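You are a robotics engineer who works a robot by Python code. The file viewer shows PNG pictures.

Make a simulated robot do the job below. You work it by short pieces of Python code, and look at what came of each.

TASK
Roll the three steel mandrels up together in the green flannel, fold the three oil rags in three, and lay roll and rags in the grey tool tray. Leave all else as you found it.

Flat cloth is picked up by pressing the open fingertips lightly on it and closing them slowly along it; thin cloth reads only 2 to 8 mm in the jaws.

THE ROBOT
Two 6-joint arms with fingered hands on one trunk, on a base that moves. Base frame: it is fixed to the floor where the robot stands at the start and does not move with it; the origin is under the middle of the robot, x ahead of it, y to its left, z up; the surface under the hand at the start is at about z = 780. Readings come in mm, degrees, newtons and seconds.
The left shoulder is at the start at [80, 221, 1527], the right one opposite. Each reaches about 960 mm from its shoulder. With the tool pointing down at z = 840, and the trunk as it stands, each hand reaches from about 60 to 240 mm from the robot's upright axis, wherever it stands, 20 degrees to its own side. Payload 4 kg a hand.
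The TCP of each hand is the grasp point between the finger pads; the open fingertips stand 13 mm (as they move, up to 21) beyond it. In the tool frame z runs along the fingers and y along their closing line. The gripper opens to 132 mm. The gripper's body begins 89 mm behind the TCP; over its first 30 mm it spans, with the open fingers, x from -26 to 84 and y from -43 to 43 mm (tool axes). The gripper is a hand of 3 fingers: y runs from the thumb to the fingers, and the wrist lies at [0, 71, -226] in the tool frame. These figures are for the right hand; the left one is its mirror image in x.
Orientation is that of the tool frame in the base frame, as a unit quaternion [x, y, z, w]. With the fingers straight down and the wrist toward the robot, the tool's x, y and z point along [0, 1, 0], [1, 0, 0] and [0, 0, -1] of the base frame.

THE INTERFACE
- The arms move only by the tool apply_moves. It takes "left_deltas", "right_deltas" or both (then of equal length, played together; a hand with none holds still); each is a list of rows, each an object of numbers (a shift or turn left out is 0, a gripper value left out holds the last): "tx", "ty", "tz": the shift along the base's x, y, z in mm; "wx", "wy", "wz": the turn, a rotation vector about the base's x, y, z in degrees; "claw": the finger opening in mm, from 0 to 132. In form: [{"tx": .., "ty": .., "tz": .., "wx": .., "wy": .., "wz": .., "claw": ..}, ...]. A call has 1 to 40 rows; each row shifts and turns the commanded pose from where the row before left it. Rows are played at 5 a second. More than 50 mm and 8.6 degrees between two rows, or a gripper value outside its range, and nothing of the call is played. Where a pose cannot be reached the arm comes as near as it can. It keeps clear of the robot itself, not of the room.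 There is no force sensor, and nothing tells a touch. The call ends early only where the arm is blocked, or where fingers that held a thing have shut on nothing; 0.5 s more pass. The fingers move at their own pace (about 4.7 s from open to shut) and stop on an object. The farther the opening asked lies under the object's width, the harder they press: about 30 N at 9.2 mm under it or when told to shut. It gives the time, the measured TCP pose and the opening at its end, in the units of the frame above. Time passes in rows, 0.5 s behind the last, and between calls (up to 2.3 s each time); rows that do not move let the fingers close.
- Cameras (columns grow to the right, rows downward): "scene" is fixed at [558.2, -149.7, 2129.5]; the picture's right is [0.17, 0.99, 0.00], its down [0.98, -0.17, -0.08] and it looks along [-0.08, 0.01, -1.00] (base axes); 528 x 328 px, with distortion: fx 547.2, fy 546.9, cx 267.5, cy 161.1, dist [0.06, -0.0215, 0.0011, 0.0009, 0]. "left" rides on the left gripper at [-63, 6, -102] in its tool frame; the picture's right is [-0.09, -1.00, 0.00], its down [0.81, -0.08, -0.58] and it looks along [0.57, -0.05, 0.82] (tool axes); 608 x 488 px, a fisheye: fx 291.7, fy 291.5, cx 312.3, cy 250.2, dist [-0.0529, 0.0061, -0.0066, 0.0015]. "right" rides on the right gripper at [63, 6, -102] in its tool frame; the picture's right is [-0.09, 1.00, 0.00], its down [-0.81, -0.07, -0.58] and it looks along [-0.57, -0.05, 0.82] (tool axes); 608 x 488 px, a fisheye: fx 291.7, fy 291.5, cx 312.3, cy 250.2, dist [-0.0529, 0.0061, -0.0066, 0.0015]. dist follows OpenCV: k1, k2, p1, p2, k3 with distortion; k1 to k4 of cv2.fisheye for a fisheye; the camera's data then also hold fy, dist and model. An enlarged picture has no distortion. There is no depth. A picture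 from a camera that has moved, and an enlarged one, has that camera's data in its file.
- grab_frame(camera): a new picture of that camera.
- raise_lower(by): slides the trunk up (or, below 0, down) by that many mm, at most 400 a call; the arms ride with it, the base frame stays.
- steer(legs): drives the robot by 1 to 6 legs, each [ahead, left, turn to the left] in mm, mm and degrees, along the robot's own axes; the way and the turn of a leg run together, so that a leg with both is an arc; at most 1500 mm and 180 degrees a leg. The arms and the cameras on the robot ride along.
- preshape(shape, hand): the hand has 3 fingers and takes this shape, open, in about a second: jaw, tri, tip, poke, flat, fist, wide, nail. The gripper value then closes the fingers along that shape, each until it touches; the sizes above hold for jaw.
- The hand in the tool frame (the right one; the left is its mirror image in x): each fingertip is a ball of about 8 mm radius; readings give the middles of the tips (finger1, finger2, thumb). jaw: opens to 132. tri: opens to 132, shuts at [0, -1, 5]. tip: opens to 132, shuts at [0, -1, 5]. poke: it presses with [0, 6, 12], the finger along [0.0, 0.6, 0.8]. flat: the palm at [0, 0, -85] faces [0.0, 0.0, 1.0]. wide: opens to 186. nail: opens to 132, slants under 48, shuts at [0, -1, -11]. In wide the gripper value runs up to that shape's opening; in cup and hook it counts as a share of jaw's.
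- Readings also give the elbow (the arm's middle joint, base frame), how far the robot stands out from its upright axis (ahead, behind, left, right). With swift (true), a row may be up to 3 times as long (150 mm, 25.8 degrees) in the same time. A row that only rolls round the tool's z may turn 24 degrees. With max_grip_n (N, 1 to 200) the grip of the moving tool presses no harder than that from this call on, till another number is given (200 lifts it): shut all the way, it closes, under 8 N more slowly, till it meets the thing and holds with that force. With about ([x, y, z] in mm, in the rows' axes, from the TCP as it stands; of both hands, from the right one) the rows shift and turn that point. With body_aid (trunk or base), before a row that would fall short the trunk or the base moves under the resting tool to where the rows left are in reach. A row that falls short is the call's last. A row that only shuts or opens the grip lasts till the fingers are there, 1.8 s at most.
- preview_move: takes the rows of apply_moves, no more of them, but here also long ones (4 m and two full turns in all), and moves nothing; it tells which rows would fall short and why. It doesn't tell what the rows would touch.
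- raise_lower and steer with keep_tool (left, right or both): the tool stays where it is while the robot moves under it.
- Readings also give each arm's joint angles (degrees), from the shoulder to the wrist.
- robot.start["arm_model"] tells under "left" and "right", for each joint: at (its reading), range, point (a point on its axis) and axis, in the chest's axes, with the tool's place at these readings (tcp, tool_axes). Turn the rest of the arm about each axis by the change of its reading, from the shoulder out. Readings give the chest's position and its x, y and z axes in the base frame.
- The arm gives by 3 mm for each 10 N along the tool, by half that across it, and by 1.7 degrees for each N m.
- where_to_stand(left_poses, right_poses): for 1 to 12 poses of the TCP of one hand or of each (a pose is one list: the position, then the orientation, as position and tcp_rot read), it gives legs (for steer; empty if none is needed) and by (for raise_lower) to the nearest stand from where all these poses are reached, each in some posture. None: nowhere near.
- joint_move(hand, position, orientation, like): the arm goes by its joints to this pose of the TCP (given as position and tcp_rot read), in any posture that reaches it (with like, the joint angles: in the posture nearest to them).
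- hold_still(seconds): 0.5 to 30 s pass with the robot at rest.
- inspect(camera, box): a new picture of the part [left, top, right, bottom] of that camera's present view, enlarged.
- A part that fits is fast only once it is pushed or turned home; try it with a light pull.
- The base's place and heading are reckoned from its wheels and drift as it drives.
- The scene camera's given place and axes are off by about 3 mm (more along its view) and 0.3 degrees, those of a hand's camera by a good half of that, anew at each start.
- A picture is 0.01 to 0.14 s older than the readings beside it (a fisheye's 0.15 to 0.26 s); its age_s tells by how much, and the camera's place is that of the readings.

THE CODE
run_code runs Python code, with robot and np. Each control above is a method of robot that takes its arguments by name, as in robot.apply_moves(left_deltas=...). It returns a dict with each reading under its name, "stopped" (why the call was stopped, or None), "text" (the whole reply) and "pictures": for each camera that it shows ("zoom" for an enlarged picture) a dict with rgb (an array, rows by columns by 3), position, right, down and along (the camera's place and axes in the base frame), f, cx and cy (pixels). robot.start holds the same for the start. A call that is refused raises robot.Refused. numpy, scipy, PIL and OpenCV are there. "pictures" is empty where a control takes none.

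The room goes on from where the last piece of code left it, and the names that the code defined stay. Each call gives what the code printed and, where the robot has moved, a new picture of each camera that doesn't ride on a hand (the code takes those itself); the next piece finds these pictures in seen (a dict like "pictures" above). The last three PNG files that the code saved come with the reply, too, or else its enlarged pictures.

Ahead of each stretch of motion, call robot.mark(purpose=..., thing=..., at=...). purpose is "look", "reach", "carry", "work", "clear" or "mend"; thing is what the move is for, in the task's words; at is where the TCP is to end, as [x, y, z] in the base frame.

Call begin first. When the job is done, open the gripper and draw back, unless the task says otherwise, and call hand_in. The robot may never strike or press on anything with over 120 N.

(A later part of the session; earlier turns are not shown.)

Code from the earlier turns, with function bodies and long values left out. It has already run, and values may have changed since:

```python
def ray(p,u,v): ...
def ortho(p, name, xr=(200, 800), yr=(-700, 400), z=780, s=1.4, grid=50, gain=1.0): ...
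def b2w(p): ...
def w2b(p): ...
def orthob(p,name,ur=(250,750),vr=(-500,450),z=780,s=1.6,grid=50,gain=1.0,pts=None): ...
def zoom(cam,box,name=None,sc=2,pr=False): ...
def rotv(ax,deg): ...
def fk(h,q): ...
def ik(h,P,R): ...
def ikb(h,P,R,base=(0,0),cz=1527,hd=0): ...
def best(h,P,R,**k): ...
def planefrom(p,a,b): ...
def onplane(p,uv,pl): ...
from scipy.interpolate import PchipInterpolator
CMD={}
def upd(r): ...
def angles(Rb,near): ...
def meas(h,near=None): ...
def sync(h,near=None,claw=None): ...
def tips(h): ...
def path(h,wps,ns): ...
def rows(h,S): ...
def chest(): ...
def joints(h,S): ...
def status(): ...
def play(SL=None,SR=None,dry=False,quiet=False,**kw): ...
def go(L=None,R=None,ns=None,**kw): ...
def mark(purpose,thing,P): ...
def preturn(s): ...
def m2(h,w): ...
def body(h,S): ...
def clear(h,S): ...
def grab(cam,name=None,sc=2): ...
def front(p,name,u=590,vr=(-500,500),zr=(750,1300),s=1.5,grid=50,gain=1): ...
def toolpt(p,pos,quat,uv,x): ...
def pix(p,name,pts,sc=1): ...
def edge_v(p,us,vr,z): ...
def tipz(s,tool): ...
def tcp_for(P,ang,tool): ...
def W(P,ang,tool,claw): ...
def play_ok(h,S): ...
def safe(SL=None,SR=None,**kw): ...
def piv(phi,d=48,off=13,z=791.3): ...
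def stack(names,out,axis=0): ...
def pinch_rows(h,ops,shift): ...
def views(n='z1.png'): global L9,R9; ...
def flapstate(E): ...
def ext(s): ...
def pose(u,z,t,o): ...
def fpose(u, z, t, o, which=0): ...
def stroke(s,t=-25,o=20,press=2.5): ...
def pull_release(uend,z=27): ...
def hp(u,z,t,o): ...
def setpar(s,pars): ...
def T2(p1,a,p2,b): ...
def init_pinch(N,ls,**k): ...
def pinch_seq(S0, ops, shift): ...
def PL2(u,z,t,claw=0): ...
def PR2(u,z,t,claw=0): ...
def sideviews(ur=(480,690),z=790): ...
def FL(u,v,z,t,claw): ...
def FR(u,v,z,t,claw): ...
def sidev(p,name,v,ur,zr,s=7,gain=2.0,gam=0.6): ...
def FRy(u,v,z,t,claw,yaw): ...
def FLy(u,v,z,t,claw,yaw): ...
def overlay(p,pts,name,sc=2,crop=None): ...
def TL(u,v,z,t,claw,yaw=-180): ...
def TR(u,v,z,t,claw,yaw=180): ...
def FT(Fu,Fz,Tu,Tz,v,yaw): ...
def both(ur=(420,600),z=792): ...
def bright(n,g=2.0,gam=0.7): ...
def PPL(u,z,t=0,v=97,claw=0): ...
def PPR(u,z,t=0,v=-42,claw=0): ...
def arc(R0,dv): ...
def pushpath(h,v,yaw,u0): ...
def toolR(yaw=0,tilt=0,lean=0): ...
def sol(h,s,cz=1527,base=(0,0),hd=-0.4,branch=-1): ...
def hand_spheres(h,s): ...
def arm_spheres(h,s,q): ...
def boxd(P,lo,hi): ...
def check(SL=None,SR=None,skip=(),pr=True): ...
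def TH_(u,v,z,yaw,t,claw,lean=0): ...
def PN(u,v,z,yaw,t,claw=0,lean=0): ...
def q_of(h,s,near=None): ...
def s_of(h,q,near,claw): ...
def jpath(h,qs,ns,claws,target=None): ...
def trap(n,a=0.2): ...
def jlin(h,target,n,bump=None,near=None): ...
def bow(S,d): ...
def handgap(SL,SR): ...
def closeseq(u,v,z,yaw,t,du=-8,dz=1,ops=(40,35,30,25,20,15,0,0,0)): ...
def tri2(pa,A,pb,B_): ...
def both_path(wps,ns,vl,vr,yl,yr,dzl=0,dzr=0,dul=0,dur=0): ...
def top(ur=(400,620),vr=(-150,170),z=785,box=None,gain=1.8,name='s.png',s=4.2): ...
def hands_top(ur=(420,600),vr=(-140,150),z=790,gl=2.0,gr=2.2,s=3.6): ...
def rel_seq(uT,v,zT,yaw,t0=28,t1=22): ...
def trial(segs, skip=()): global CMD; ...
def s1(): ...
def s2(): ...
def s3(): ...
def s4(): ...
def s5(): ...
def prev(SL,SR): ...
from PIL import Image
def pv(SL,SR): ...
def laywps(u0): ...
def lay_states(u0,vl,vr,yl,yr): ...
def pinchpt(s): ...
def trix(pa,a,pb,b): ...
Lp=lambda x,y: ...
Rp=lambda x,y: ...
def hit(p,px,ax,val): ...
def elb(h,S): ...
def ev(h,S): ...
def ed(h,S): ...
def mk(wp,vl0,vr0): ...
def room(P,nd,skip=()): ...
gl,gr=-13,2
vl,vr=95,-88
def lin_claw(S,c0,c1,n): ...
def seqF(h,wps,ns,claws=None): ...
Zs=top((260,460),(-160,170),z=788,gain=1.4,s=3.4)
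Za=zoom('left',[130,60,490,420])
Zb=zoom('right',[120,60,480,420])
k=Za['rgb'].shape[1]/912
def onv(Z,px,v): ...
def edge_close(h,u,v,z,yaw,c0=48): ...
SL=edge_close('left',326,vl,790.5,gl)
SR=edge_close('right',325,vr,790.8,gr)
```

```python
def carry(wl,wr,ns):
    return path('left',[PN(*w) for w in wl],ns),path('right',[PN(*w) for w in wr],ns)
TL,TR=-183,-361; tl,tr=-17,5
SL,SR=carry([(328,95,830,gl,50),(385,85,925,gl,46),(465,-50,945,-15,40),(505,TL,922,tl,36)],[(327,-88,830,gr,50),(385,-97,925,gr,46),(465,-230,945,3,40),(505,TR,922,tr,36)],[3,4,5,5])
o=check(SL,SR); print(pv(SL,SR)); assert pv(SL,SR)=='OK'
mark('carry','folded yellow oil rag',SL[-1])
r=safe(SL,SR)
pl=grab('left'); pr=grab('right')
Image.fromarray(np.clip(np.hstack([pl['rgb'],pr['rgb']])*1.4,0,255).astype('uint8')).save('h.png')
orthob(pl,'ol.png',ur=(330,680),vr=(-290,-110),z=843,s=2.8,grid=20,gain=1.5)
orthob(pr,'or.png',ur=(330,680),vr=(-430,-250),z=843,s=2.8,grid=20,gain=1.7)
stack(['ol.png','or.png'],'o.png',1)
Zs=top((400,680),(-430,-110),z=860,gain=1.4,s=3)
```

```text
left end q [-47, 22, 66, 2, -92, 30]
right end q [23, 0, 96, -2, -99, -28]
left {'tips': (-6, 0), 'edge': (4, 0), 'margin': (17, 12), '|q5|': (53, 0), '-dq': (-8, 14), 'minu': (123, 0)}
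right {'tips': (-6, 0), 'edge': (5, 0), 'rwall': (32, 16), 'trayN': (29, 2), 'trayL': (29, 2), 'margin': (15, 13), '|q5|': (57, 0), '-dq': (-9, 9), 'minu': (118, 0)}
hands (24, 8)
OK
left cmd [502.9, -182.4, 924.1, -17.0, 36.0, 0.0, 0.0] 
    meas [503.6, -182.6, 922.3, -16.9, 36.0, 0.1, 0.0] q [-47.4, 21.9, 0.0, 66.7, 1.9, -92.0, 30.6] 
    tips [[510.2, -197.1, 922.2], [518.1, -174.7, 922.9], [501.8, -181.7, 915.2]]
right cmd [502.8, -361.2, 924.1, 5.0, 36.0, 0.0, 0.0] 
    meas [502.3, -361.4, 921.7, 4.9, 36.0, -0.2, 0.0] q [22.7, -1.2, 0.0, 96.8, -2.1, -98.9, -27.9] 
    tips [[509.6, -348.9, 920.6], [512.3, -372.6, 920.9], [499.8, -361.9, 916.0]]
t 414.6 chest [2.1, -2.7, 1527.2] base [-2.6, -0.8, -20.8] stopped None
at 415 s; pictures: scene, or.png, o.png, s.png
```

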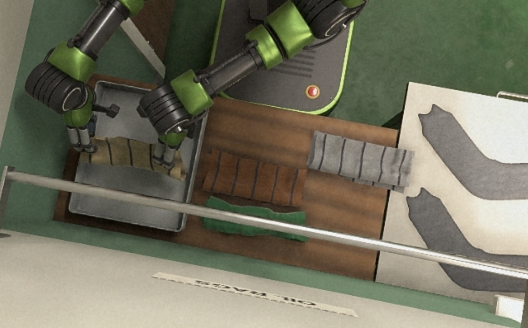

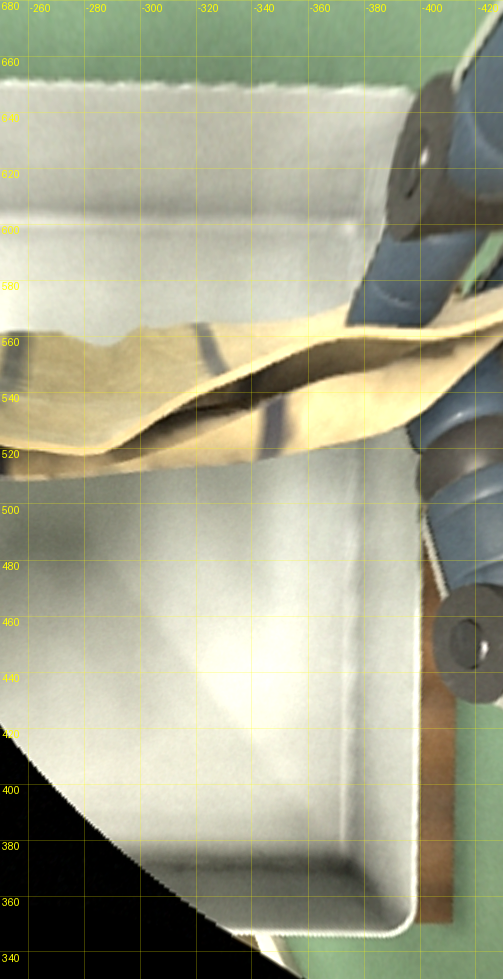

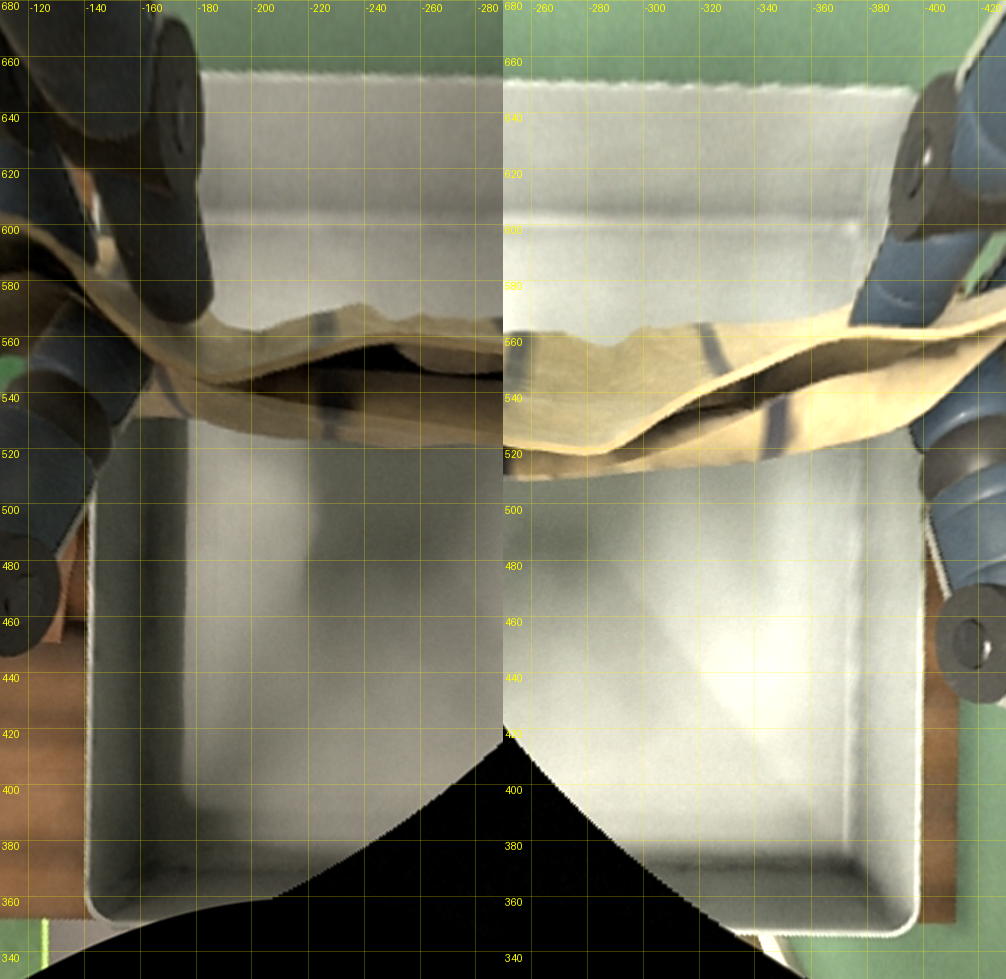

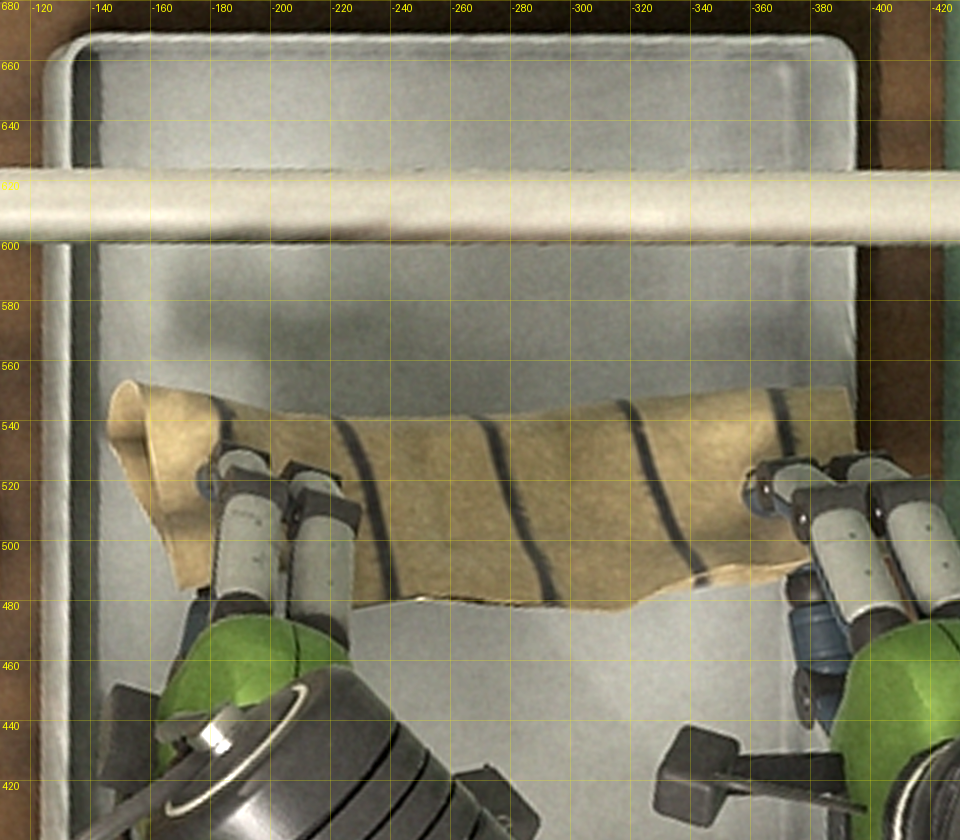

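```python
def rel2(uT,v,zT,yaw,t0=28,t1=22,far=47):
    ops=[12,17,22,27,27]; du=np.array([-5,-14,-26,-38,-47])*far/47
    return np.array([TH_(uT+d,v,zT,yaw,t0+(t1-t0)*(i+1)/5,o) for i,(o,d) in enumerate(zip(ops,du))])
def lay_in(uP,zP,uT,zT,far=47):
    SL,SR=carry([(uP+20,TL,zP+52,tl,33),(uP+14,TL,zP+24,tl,31),(uP,TL,zP,tl,28)],[(uP+20,TR,zP+52,tr,33),(uP+14,TR,zP+24,tr,31),(uP,TR,zP,tr,28)],[4,2,3])
    return np.vstack([SL,rel2(uT,TL,zT,tl,far=far)]),np.vstack([SR,rel2(uT,TR,zT,tr,far=far)])
SL,SR=lay_in(479,806,473,802)
o=check(SL,SR); print(pv(SL,SR)); assert pv(SL,SR)=='OK' and min(v[0] for k,v in o.items() if 'tray' in k)>5 and o['hands'][0]>3
mark('carry','folded yellow oil rag',SL[-1])
r=safe(SL,SR)
pl=grab('left'); pr=grab('right')
Image.fromarray(np.clip(np.hstack([pl['rgb'],pr['rgb']])*1.4,0,255).astype('uint8')).save('h.png')
Zs=top((340,680),(-430,-110),z=790,gain=1.4,s=2.8)
```

```text
left end q [-49, 34, 29, 10, -78, 29]
right end q [22, 1, 78, -8, -95, -26]
left {'tips': (11, 8), 'edge': (11, 8), 'trayN': (16, 13), 'trayL': (10, 8), 'margin': (17, 9), '-dq': (-6, 2), 'minu': (359, 13)}
right {'tips': (11, 8), 'edge': (11, 8), 'rwall': (32, 0), 'trayN': (14, 13), 'trayR': (18, 8), 'margin': (17, 0), '-dq': (-4, 2), 'minu': (358, 13)}
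hands (9, 13)
OK
left cmd [444.1, -188.5, 814.0, -17.0, 22.0, 0.0, 27.0] 
    meas [445.7, -188.3, 812.4, -16.8, 22.1, 0.4, 27.0] q [-49.4, 34.7, 0.0, 27.8, 9.5, -78.1, 29.4] 
    tips [[463.2, -207.2, 815.5], [469.9, -182.7, 816.5], [427.5, -182.1, 799.9]]
right cmd [444.8, -359.4, 814.0, 5.0, 22.0, 0.0, 27.0] 
    meas [444.4, -359.3, 811.5, 4.9, 21.7, 0.2, 27.5] q [21.9, 0.9, 0.0, 77.8, -8.0, -95.0, -26.5] 
    tips [[464.5, -345.0, 814.0], [467.7, -369.2, 815.1], [424.9, -361.2, 798.9]]
t 418.0 chest [2.2, -3.2, 1527.2] base [-2.6, -0.8, -20.8] stopped None
at 418 s; pictures: scene, h.png, s.png
```

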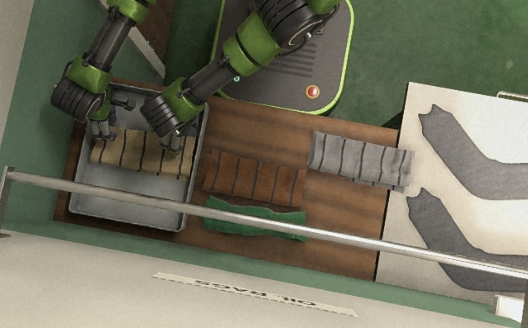

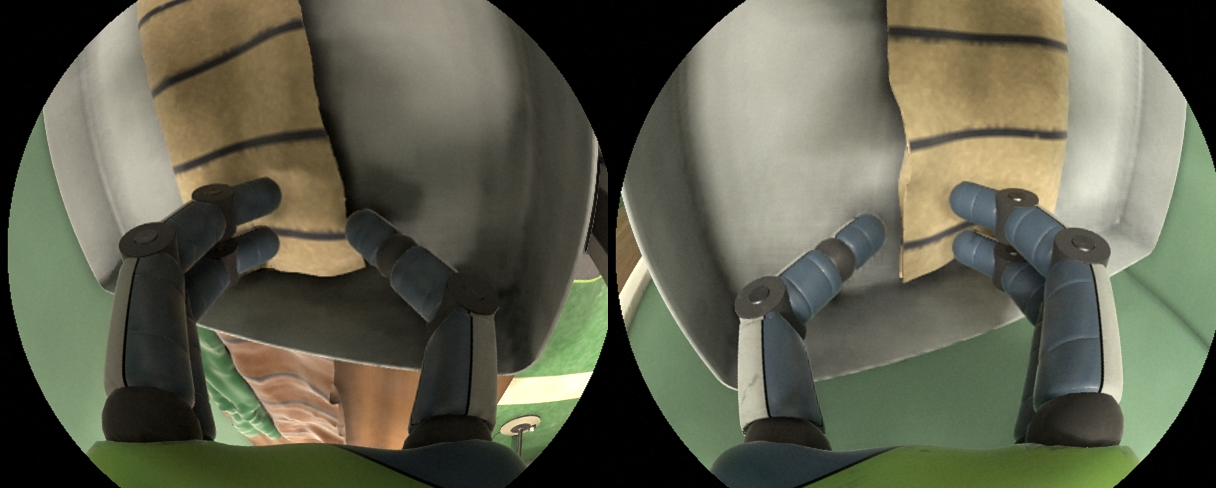

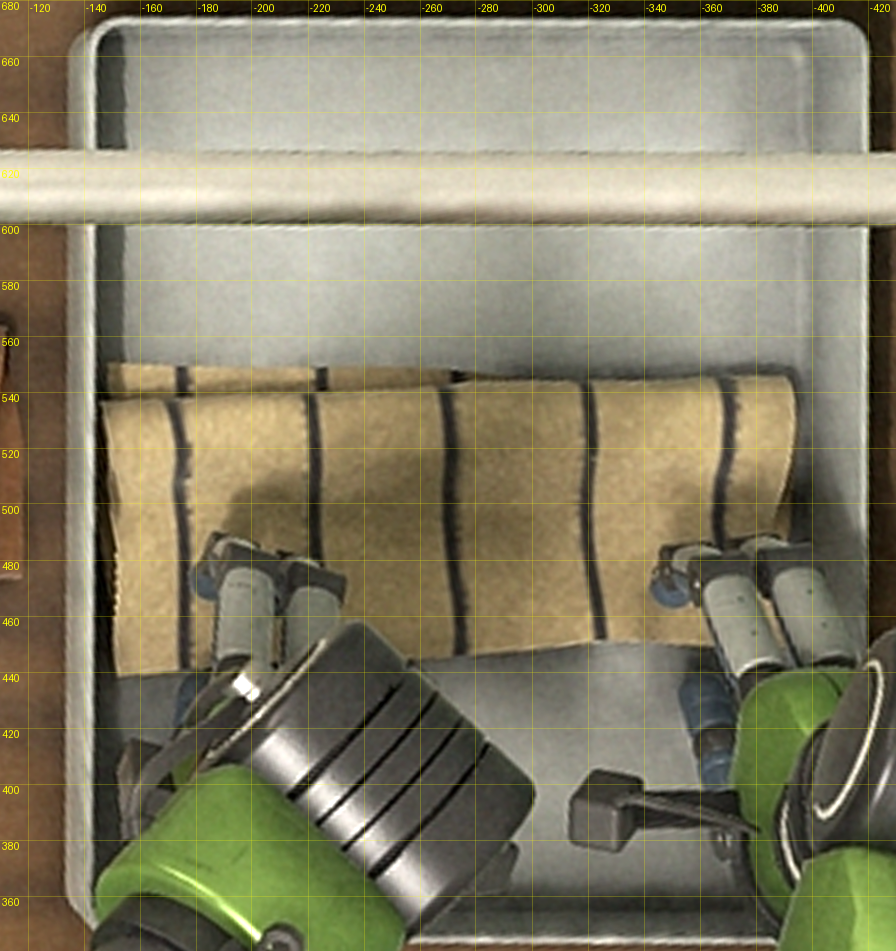

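```python
def seqT(h,wps,ns):
    s=CMD[h]; f=s[:3]+toolR(*s[3:6])@np.array((0,-s[6]/2-8.5,4))
    K=np.array([[*f,s[3],s[4],s[6]]]+[list(w) for w in wps],float); t=np.concatenate([[0],np.cumsum(ns)]).astype(float)
    te=np.concatenate([[-1],t,[t[-1]+1]]); Ke=np.vstack([K[0],K,K[-1]]); tt=np.arange(1,int(t[-1])+1)
    X=PchipInterpolator(te,Ke)(tt); X[:,5]=np.interp(tt,t,K[:,5])
    return np.array([TH_(*x) for x in X])
vl,vr=96,-86
ns=[3,5,5,3,5]
SL=seqT('left',[(428,-180,872,-17,24,27),(465,-50,885,-15,26,48),(498,vl-6,822,gl,25,48),(500,vl,791.8,gl,25,48),(455,vl,791.8,gl,26,48)],ns)
SR=seqT('right',[(428,-358,872,5,24,27),(465,-230,895,3,26,48),(498,vr-3,835,gr,25,48),(500,vr,792.2,gr,25,48),(455,vr,792.2,gr,26,48)],ns)
o=check(SL,SR); print(pv(SL,SR),play_ok('left',SL),play_ok('right',SR))
```

```text
left end q [-18, 3, 74, 1, -91, 5]
right end q [-20, 4, 73, 4, -91, 18]
left {'tips': (2, 15), 'edge': (2, 15), 'trayN': (17, 0), 'trayL': (17, 0), 'margin': (11, 7), '-dq': (-13, 1), 'minu': (357, 2)}
right {'tips': (2, 15), 'edge': (2, 15), 'rwall': (39, 0), 'trayN': (15, 0), 'trayL': (13, 10), 'trayR': (23, 0), 'margin': (6, 7), '-dq': (-7, 1), 'minu': (356, 2)}
hands (6, 11)
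OK True True
at 418 s; pictures: scene
```

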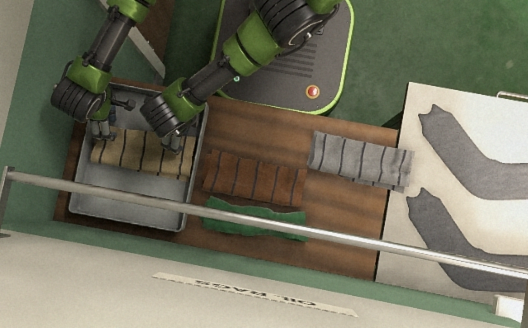

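```python
SL=seqT('left',[(428,-180,872,-17,26,27),(465,-48,895,-16,30,48),(498,vl-2,838,gl-1,26,48),(500,vl,791.8,gl-1,25,48),(455,vl,791.8,gl,26,48)],ns)
SR=seqT('right',[(428,-358,872,5,26,27),(465,-230,897,4,30,48),(498,vr-2,840,gr+1,26,48),(500,vr,792.2,gr+1,25,48),(455,vr,792.2,gr,26,48)],ns)
o=check(SL,SR); assert pv(SL,SR)=='OK' and o['hands'][0]>5
mark('reach','folded rust oil rag',SL[-1])
r=safe(SL,SR)
pl=grab('left'); pr=grab('right')
Image.fromarray(np.clip(np.hstack([pl['rgb'],pr['rgb']])*1.4,0,255).astype('uint8')).save('h.png')
Zs=top((340,680),(-430,180),z=788,gain=1.5,s=2.2)
```

```text
left end q [-18, 3, 74, 1, -91, 5]
right end q [-20, 4, 73, 4, -91, 18]
left {'tips': (2, 15), 'edge': (2, 15), 'trayN': (16, 0), 'trayL': (16, 0), 'margin': (12, 7), '-dq': (-14, 1), 'minu': (350, 2)}
right {'tips': (2, 15), 'edge': (2, 15), 'rwall': (39, 0), 'trayN': (15, 0), 'trayL': (18, 10), 'trayR': (23, 0), 'margin': (9, 6), '-dq': (-8, 1), 'minu': (349, 2)}
hands (9, 20)
left cmd [481.8, 89.8, 809.6, -13.0, 26.0, 0.0, 48.0] 
    meas [484.1, 90.3, 809.3, -13.2, 25.8, 0.2, 47.2] q [-18.4, 3.8, 0.0, 73.6, 1.1, -91.5, 5.2] 
    tips [[511.2, 72.1, 818.8], [516.9, 94.9, 818.6], [458.2, 97.1, 792.3]]
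right cmd [482.4, -85.0, 810.0, 2.0, 26.0, 0.0, 48.0] 
    meas [483.5, -83.6, 809.4, 2.1, 25.7, 0.1, 46.7] q [-20.4, 4.4, 0.0, 72.9, 4.4, -90.7, 17.7] 
    tips [[514.5, -70.3, 818.7], [514.3, -94.6, 818.4], [456.4, -84.6, 791.7]]
t 422.7 chest [2.5, -0.9, 1527.3] base [-2.5, -0.8, -20.8] stopped None
at 423 s; pictures: scene, h.png, s.png
```

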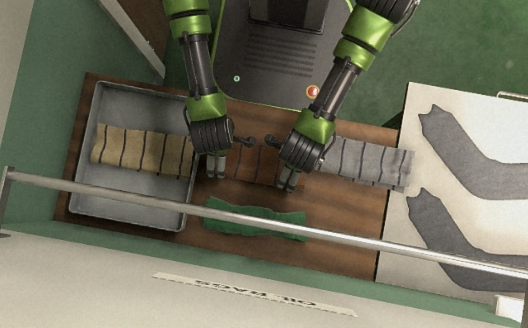

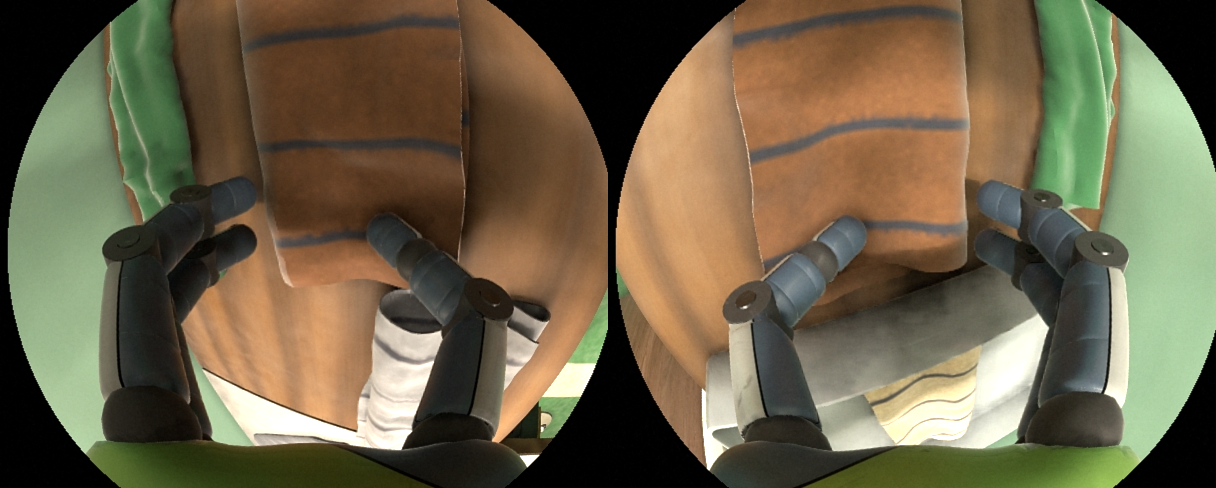

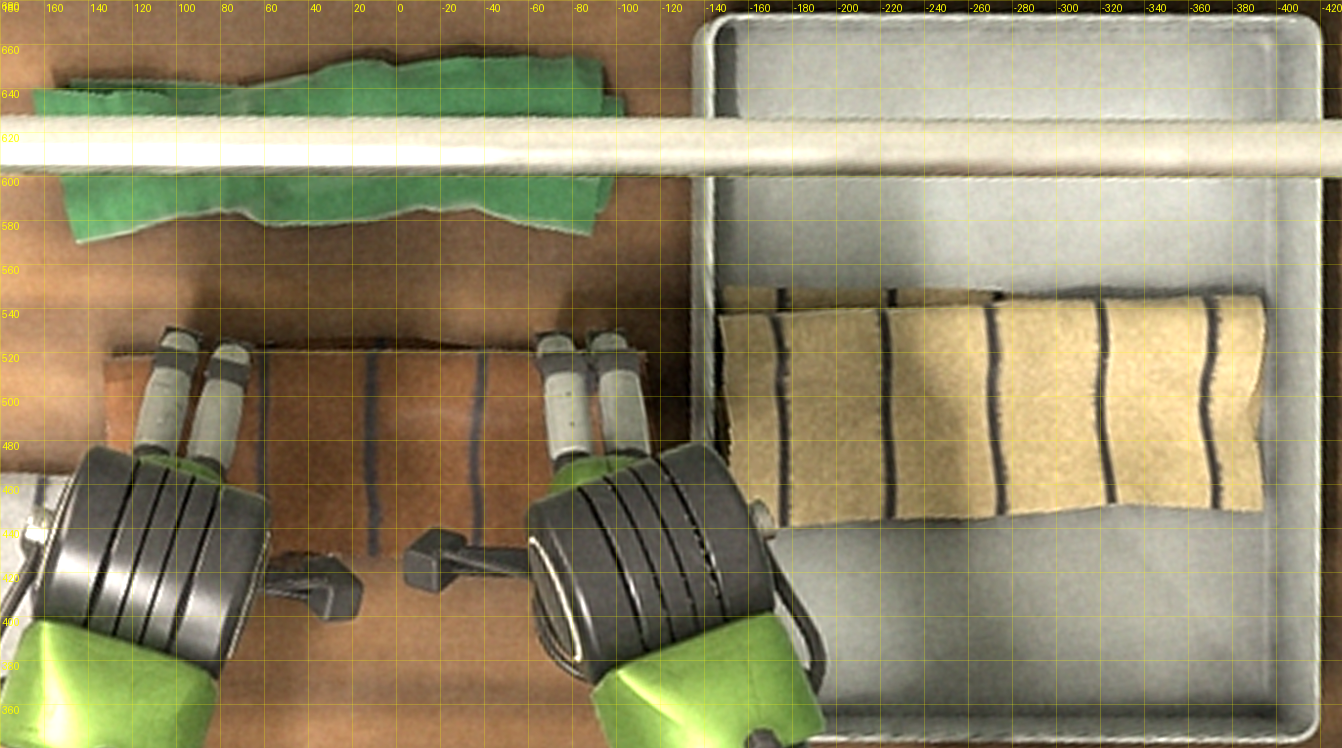

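```python
vl,vr=94,-88
def slide_regrasp(vl,vr,n0,uT=327):
    out=[]
    for h,v,g,zT,zF in (('left',vl,gl,791.8,790.5),('right',vr,gr,792.2,790.8)):
        A=seqT(h,[(uT,v,zT,g,30,48)],[n0]); keep=CMD[h].copy(); CMD[h]=A[-1].copy()
        f=FLy(329,v,zF,43,48,g); th=f[:3]+toolR(*f[3:6])@np.array((0,-32.5,4))
        Bq=seqT(h,[(uT-4,v+1,812,g,32,48),(285,th[1]-2,808,g,35,48),(275,th[1],780,g,39,48),(th[0],th[1],th[2],g,43,48)],[2,2,2,3])
        CMD[h]=keep; out.append(np.vstack([A,Bq]))
    return out
SL,SR=slide_regrasp(vl,vr,9)
o=check(SL,SR); print(pv(SL,SR))
for s in SL[8:]: P=hand_spheres('left',s)[0]; print(np.round(P[14,:3]),np.round((P[0,:3]+P[7,:3])/2))
assert pv(SL,SR)=='OK' and o['hands'][0]>5
mark('work','slide folded rust oil rag to the bench edge',SL[-1])
r=safe(SL,SR)
views()
Zs=top((260,500),(-160,260),z=788,gain=1.5,s=2.8)
```

```text
left end q [-38, -26, 89, -1, -60, 26]
right end q [-47, -24, 88, -2, -62, 46]
left {'tips': (-43, 17), 'edge': (2, 0), 'margin': (24, 1), '-dq': (-5, 14), 'minu': (141, 17)}
right {'tips': (-42, 17), 'edge': (2, 0), 'trayN': (27, 12), 'trayL': (27, 12), 'margin': (24, 0), '-dq': (-5, 13), 'minu': (138, 17)}
hands (9, 0)
OK
[327.  94. 792.] [382.  81. 823.]
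[326.  94. 802.] [380.  82. 834.]
[323.  95. 812.] [377.  83. 845.]
[305.  99. 811.] [358.  86. 846.]
[285. 103. 808.] [337.  91. 844.]
[278. 104. 796.] [329.  92. 834.]
[275. 105. 780.] [324.  93. 820.]
[277. 105. 766.] [325.  94. 807.]
[280. 105. 753.] [328.  94. 796.]
[282. 105. 747.] [329.  94. 790.]
left cmd [302.9, 100.0, 772.3, -13.0, 43.0, 0.0, 48.0] 
    meas [302.6, 101.2, 771.9, -12.8, 43.2, -0.0, 48.3] q [-38.5, -26.2, 0.0, 89.1, -1.7, -60.1, 26.6] 
    tips [[325.7, 84.2, 790.2], [332.0, 106.8, 790.5], [281.7, 106.0, 746.5]]
right cmd [302.2, -88.9, 772.6, 2.0, 43.0, 0.0, 48.0] 
    meas [300.9, -87.8, 772.0, 1.9, 42.9, 0.0, 48.9] q [-47.5, -23.6, 0.0, 87.7, -2.4, -62.1, 46.6] 
    tips [[327.8, -74.7, 790.2], [327.3, -98.6, 790.4], [278.7, -88.9, 747.4]]
t 426.9 chest [0.0, 0.0, 1527.3] base [-2.6, -0.8, -20.8] stopped None
at 427 s; pictures: scene, z1.png, z2.png, s.png
```

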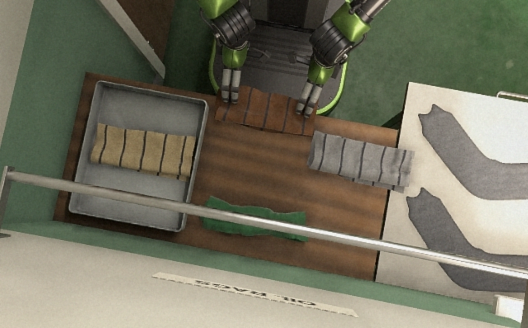

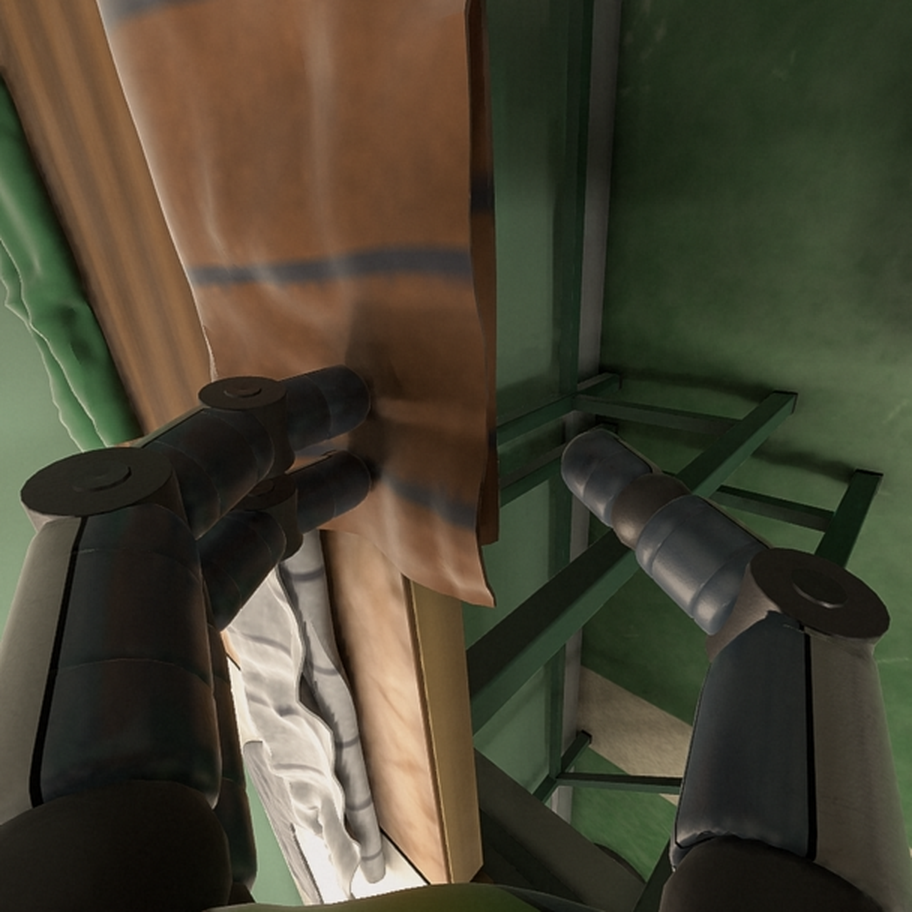

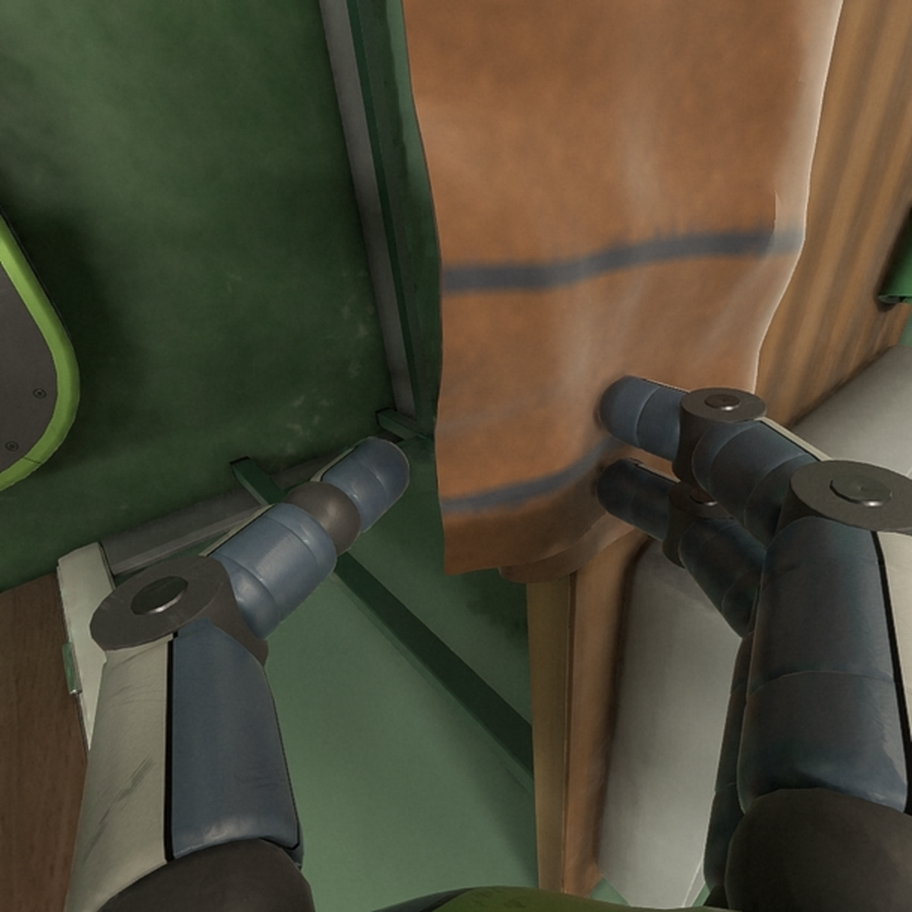

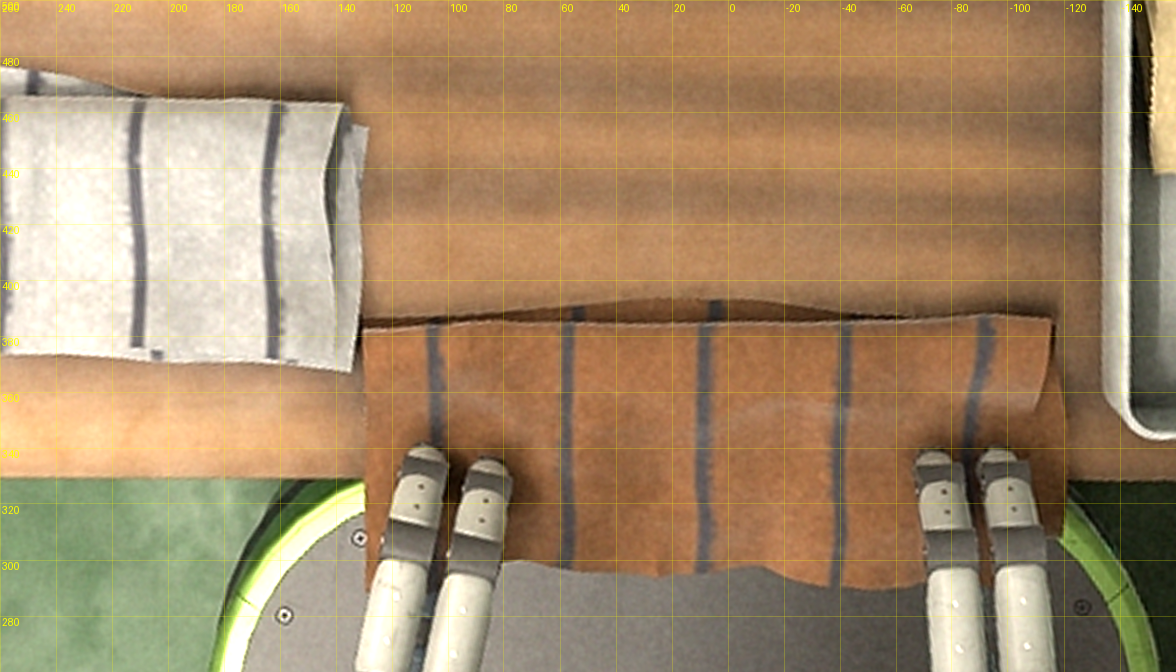

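```python
def edge_close(h,u,v,z,yaw,c0=48,uE=323):
    ops=np.concatenate([np.linspace(c0,12,8)[1:],[0,0,0]]); n=len(ops); out=[]
    t0=CMD[h][4]
    for i,o in enumerate(ops):
        t=np.interp(i,[-1,3,6,n-1],[t0,56,55,52]); f=np.interp(i,[3,n-2],[0,1]); g=np.interp(i,[-1,n-3],[0,1])
        oo=o if o else max(5,12-4*(i-6))
        s=FLy(u+(uE-u)*g,v,z+1.5*f,t,oo,yaw); s[6]=o; out.append(s)
    return np.array(out)
SL=edge_close('left',329,vl,790.5,gl); SR=edge_close('right',329,vr,790.8,gr,uE=322.5)
o=check(SL,SR); assert pv(SL,SR)=='OK'
mark('reach','folded rust oil rag',SL[-1])
r=safe(SL,SR)
views()
```

```text
left end q [-42, -28, 89, -7, -51, 33]
right end q [-52, -25, 88, -11, -55, 55]
left {'tips': (-41, 0), 'edge': (0, 7), 'margin': (38, 8), '|q5|': (44, 3), '-dq': (-5, 3), 'minu': (104, 3)}
right {'tips': (-41, 0), 'edge': (2, 7), 'trayN': (31, 0), 'trayL': (31, 0), 'margin': (41, 9), '|q5|': (50, 3), '-dq': (-6, 3), 'minu': (100, 3)}
hands (28, 9)
left cmd [312.9, 96.3, 786.8, -13.0, 52.0, 0.0, 0.0] 
    meas [313.2, 96.7, 786.7, -12.9, 52.1, -0.2, 0.0] q [-42.3, -28.1, 0.0, 89.4, -7.4, -50.8, 33.6] 
    tips [[320.2, 83.4, 789.4], [326.6, 106.1, 790.9], [312.6, 97.1, 777.2]]
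right cmd [312.1, -88.4, 787.1, 2.0, 52.0, 0.0, 0.0] 
    meas [311.1, -87.0, 787.0, 1.9, 52.0, -0.0, 0.0] q [-53.1, -25.1, 0.0, 87.9, -11.3, -55.7, 56.9] 
    tips [[321.9, -74.4, 789.7], [323.3, -98.5, 791.2], [310.6, -86.8, 776.7]]
t 429.5 chest [-0.4, 0.1, 1527.4] base [-2.6, -0.8, -20.8] stopped None
at 430 s; pictures: scene, z1.png, z2.png
```

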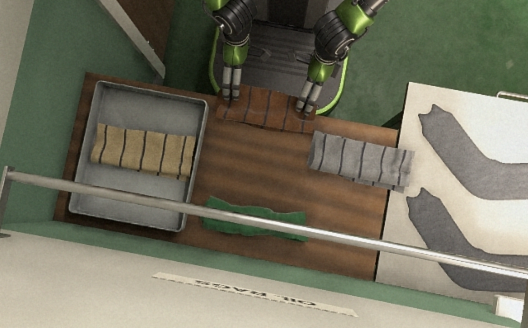

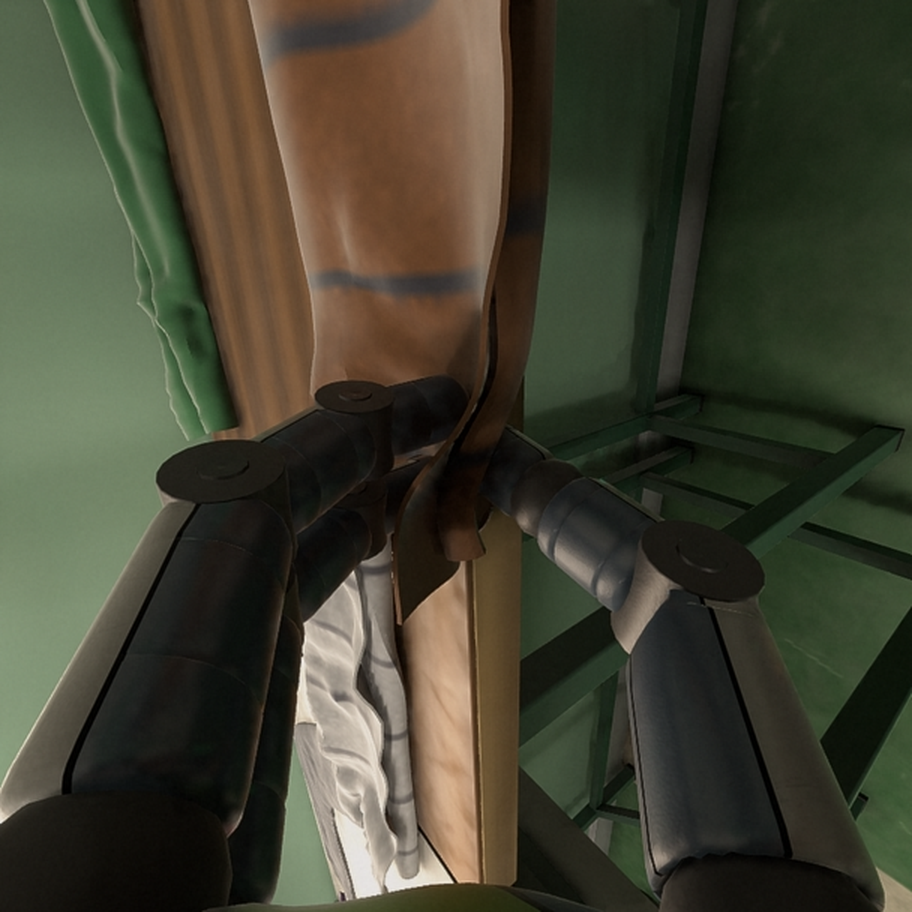

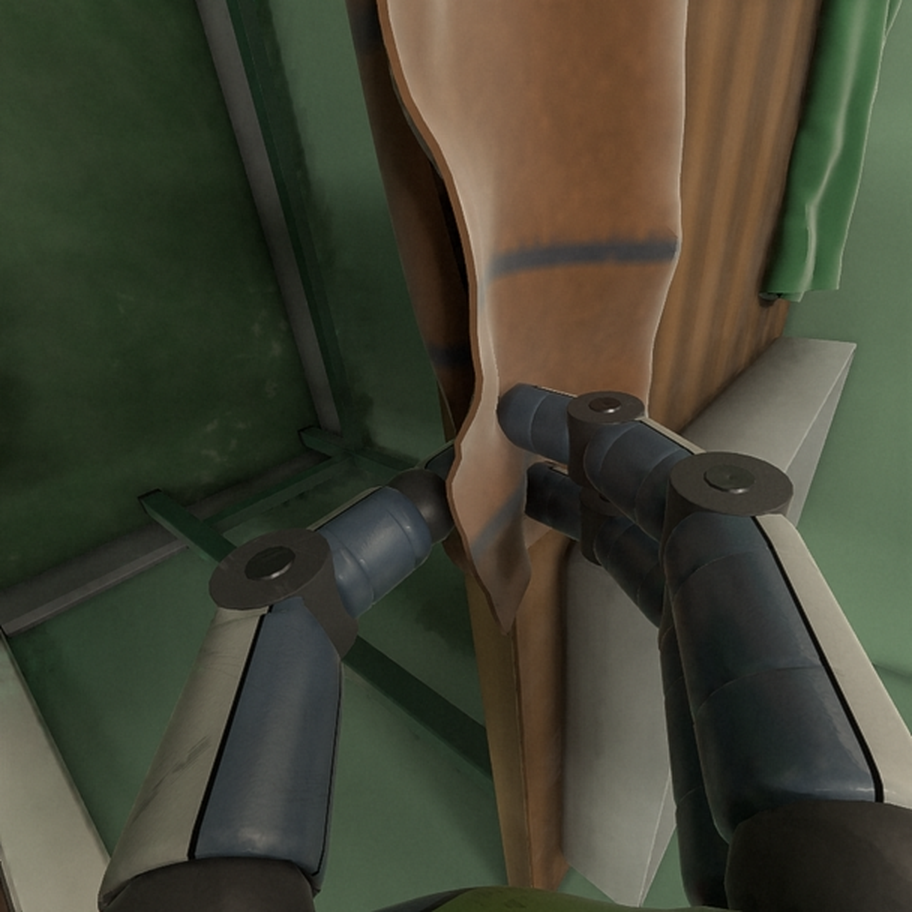

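```python
TL,TR=-181,-359
SL,SR=carry([(328,vl,830,gl,50),(385,85,925,gl,46),(462,-50,945,-15,40),(495,TL,922,tl,36)],[(327,vr,830,gr,50),(385,-97,925,gr,46),(462,-230,945,3,40),(495,TR,922,tr,36)],[3,4,5,5])
o=check(SL,SR,pr=False); assert pv(SL,SR)=='OK'
mark('carry','folded rust oil rag',PN(472,TL,818,tl,28))
r=safe(SL,SR)
pl=grab('left'); pr=grab('right')
Image.fromarray(np.clip(np.hstack([pl['rgb'],pr['rgb']])*1.4,0,255).astype('uint8')).save('h.png')
Zs=top((400,680),(-430,-110),z=870,gain=1.5,s=3)
```

```text
left cmd [492.9, -180.4, 924.1, -17.0, 36.0, 0.0, 0.0] 
    meas [493.6, -180.3, 922.1, -16.6, 36.2, 0.0, 0.0] q [-48.1, 20.3, 0.0, 69.0, 1.9, -92.5, 31.6] 
    tips [[500.0, -194.2, 922.0], [506.6, -171.8, 922.1], [490.6, -179.0, 915.2]]
right cmd [492.8, -359.2, 924.1, 5.0, 36.0, 0.0, 0.0] 
    meas [492.1, -359.1, 921.4, 4.8, 35.9, 0.1, 0.0] q [23.1, -2.6, 0.0, 98.3, -1.9, -99.1, -28.3] 
    tips [[499.1, -345.6, 920.2], [503.0, -370.2, 920.5], [489.5, -359.8, 914.7]]
t 434.2 chest [2.0, -2.5, 1527.2] base [-2.6, -0.8, -20.8] stopped None
at 434 s; pictures: scene, h.png, s.png
```

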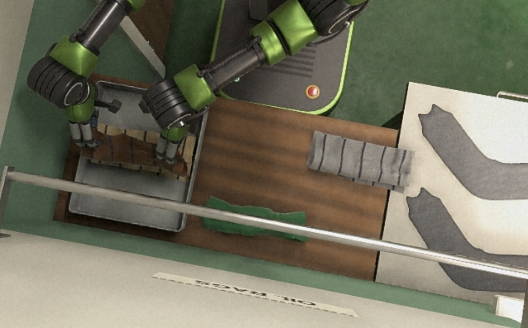

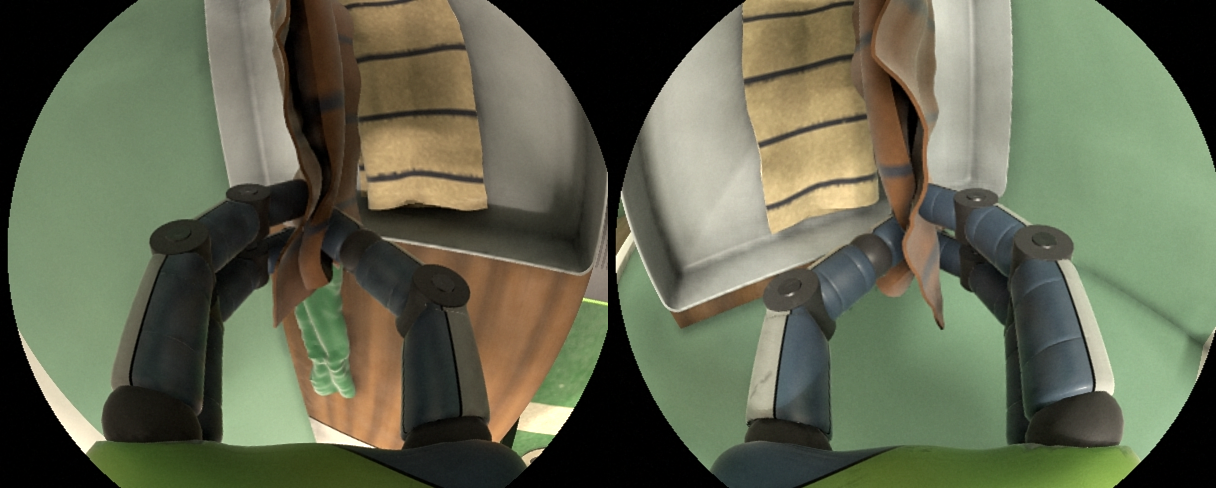

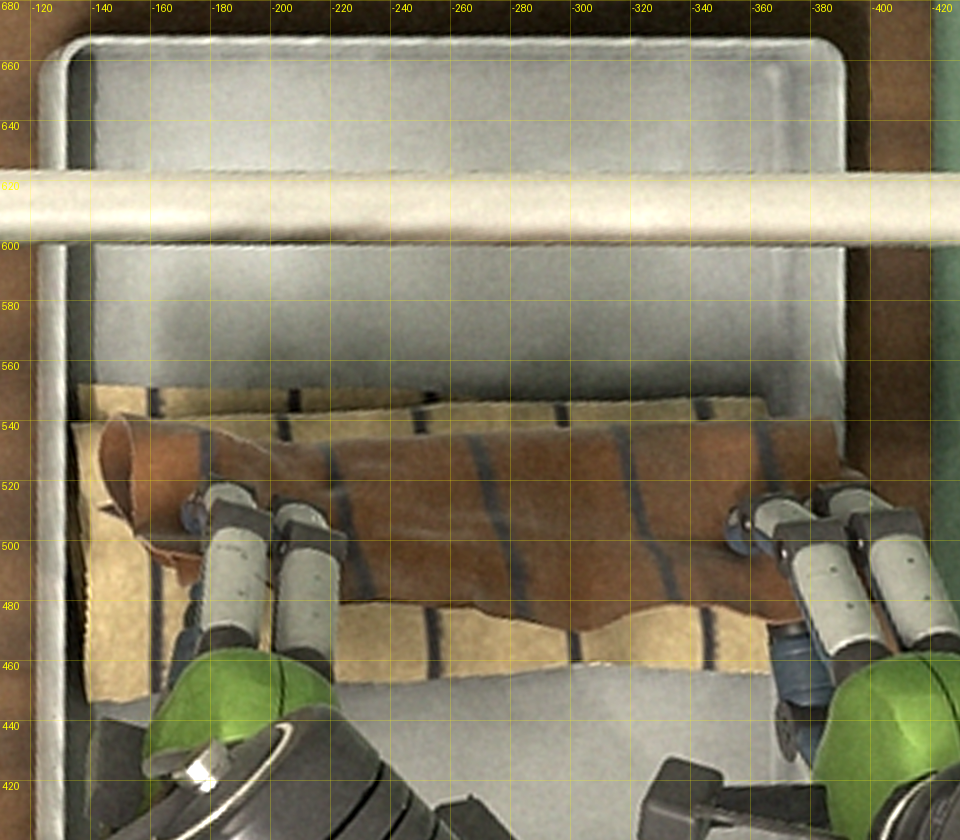

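```python
for z in (850,860,870): print(z,hit(pl,(357,120),2,z),hit(pl,(352,60),2,z),hit(pl,(356,200),2,z),hit(pr,(860-608,100),2,z),hit(pr,(853-608,30),2,z))
Za=zoom('left',[250,20,450,320],'z1.png',1.6); Zb=zoom('right',[190,20,390,340],'z2.png',1.6)
```

```text
850 [ 506.  -222.9  850. ] [ 503.2 -261.6  850. ] [ 513.3 -171.1  850. ] [ 502.  -305.3  850. ] [ 499.3 -260.4  850. ]
860 [ 500.8 -223.   860. ] [ 498.1 -259.3  860. ] [ 507.6 -174.5  860. ] [ 497.5 -305.   860. ] [ 495.  -262.9  860. ]
870 [ 495.5 -223.1  870. ] [ 493.  -256.9  870. ] [ 501.9 -177.8  870. ] [ 493.  -304.7  870. ] [ 490.7 -265.5  870. ]
at 434 s; pictures: z1.png, z2.png
```

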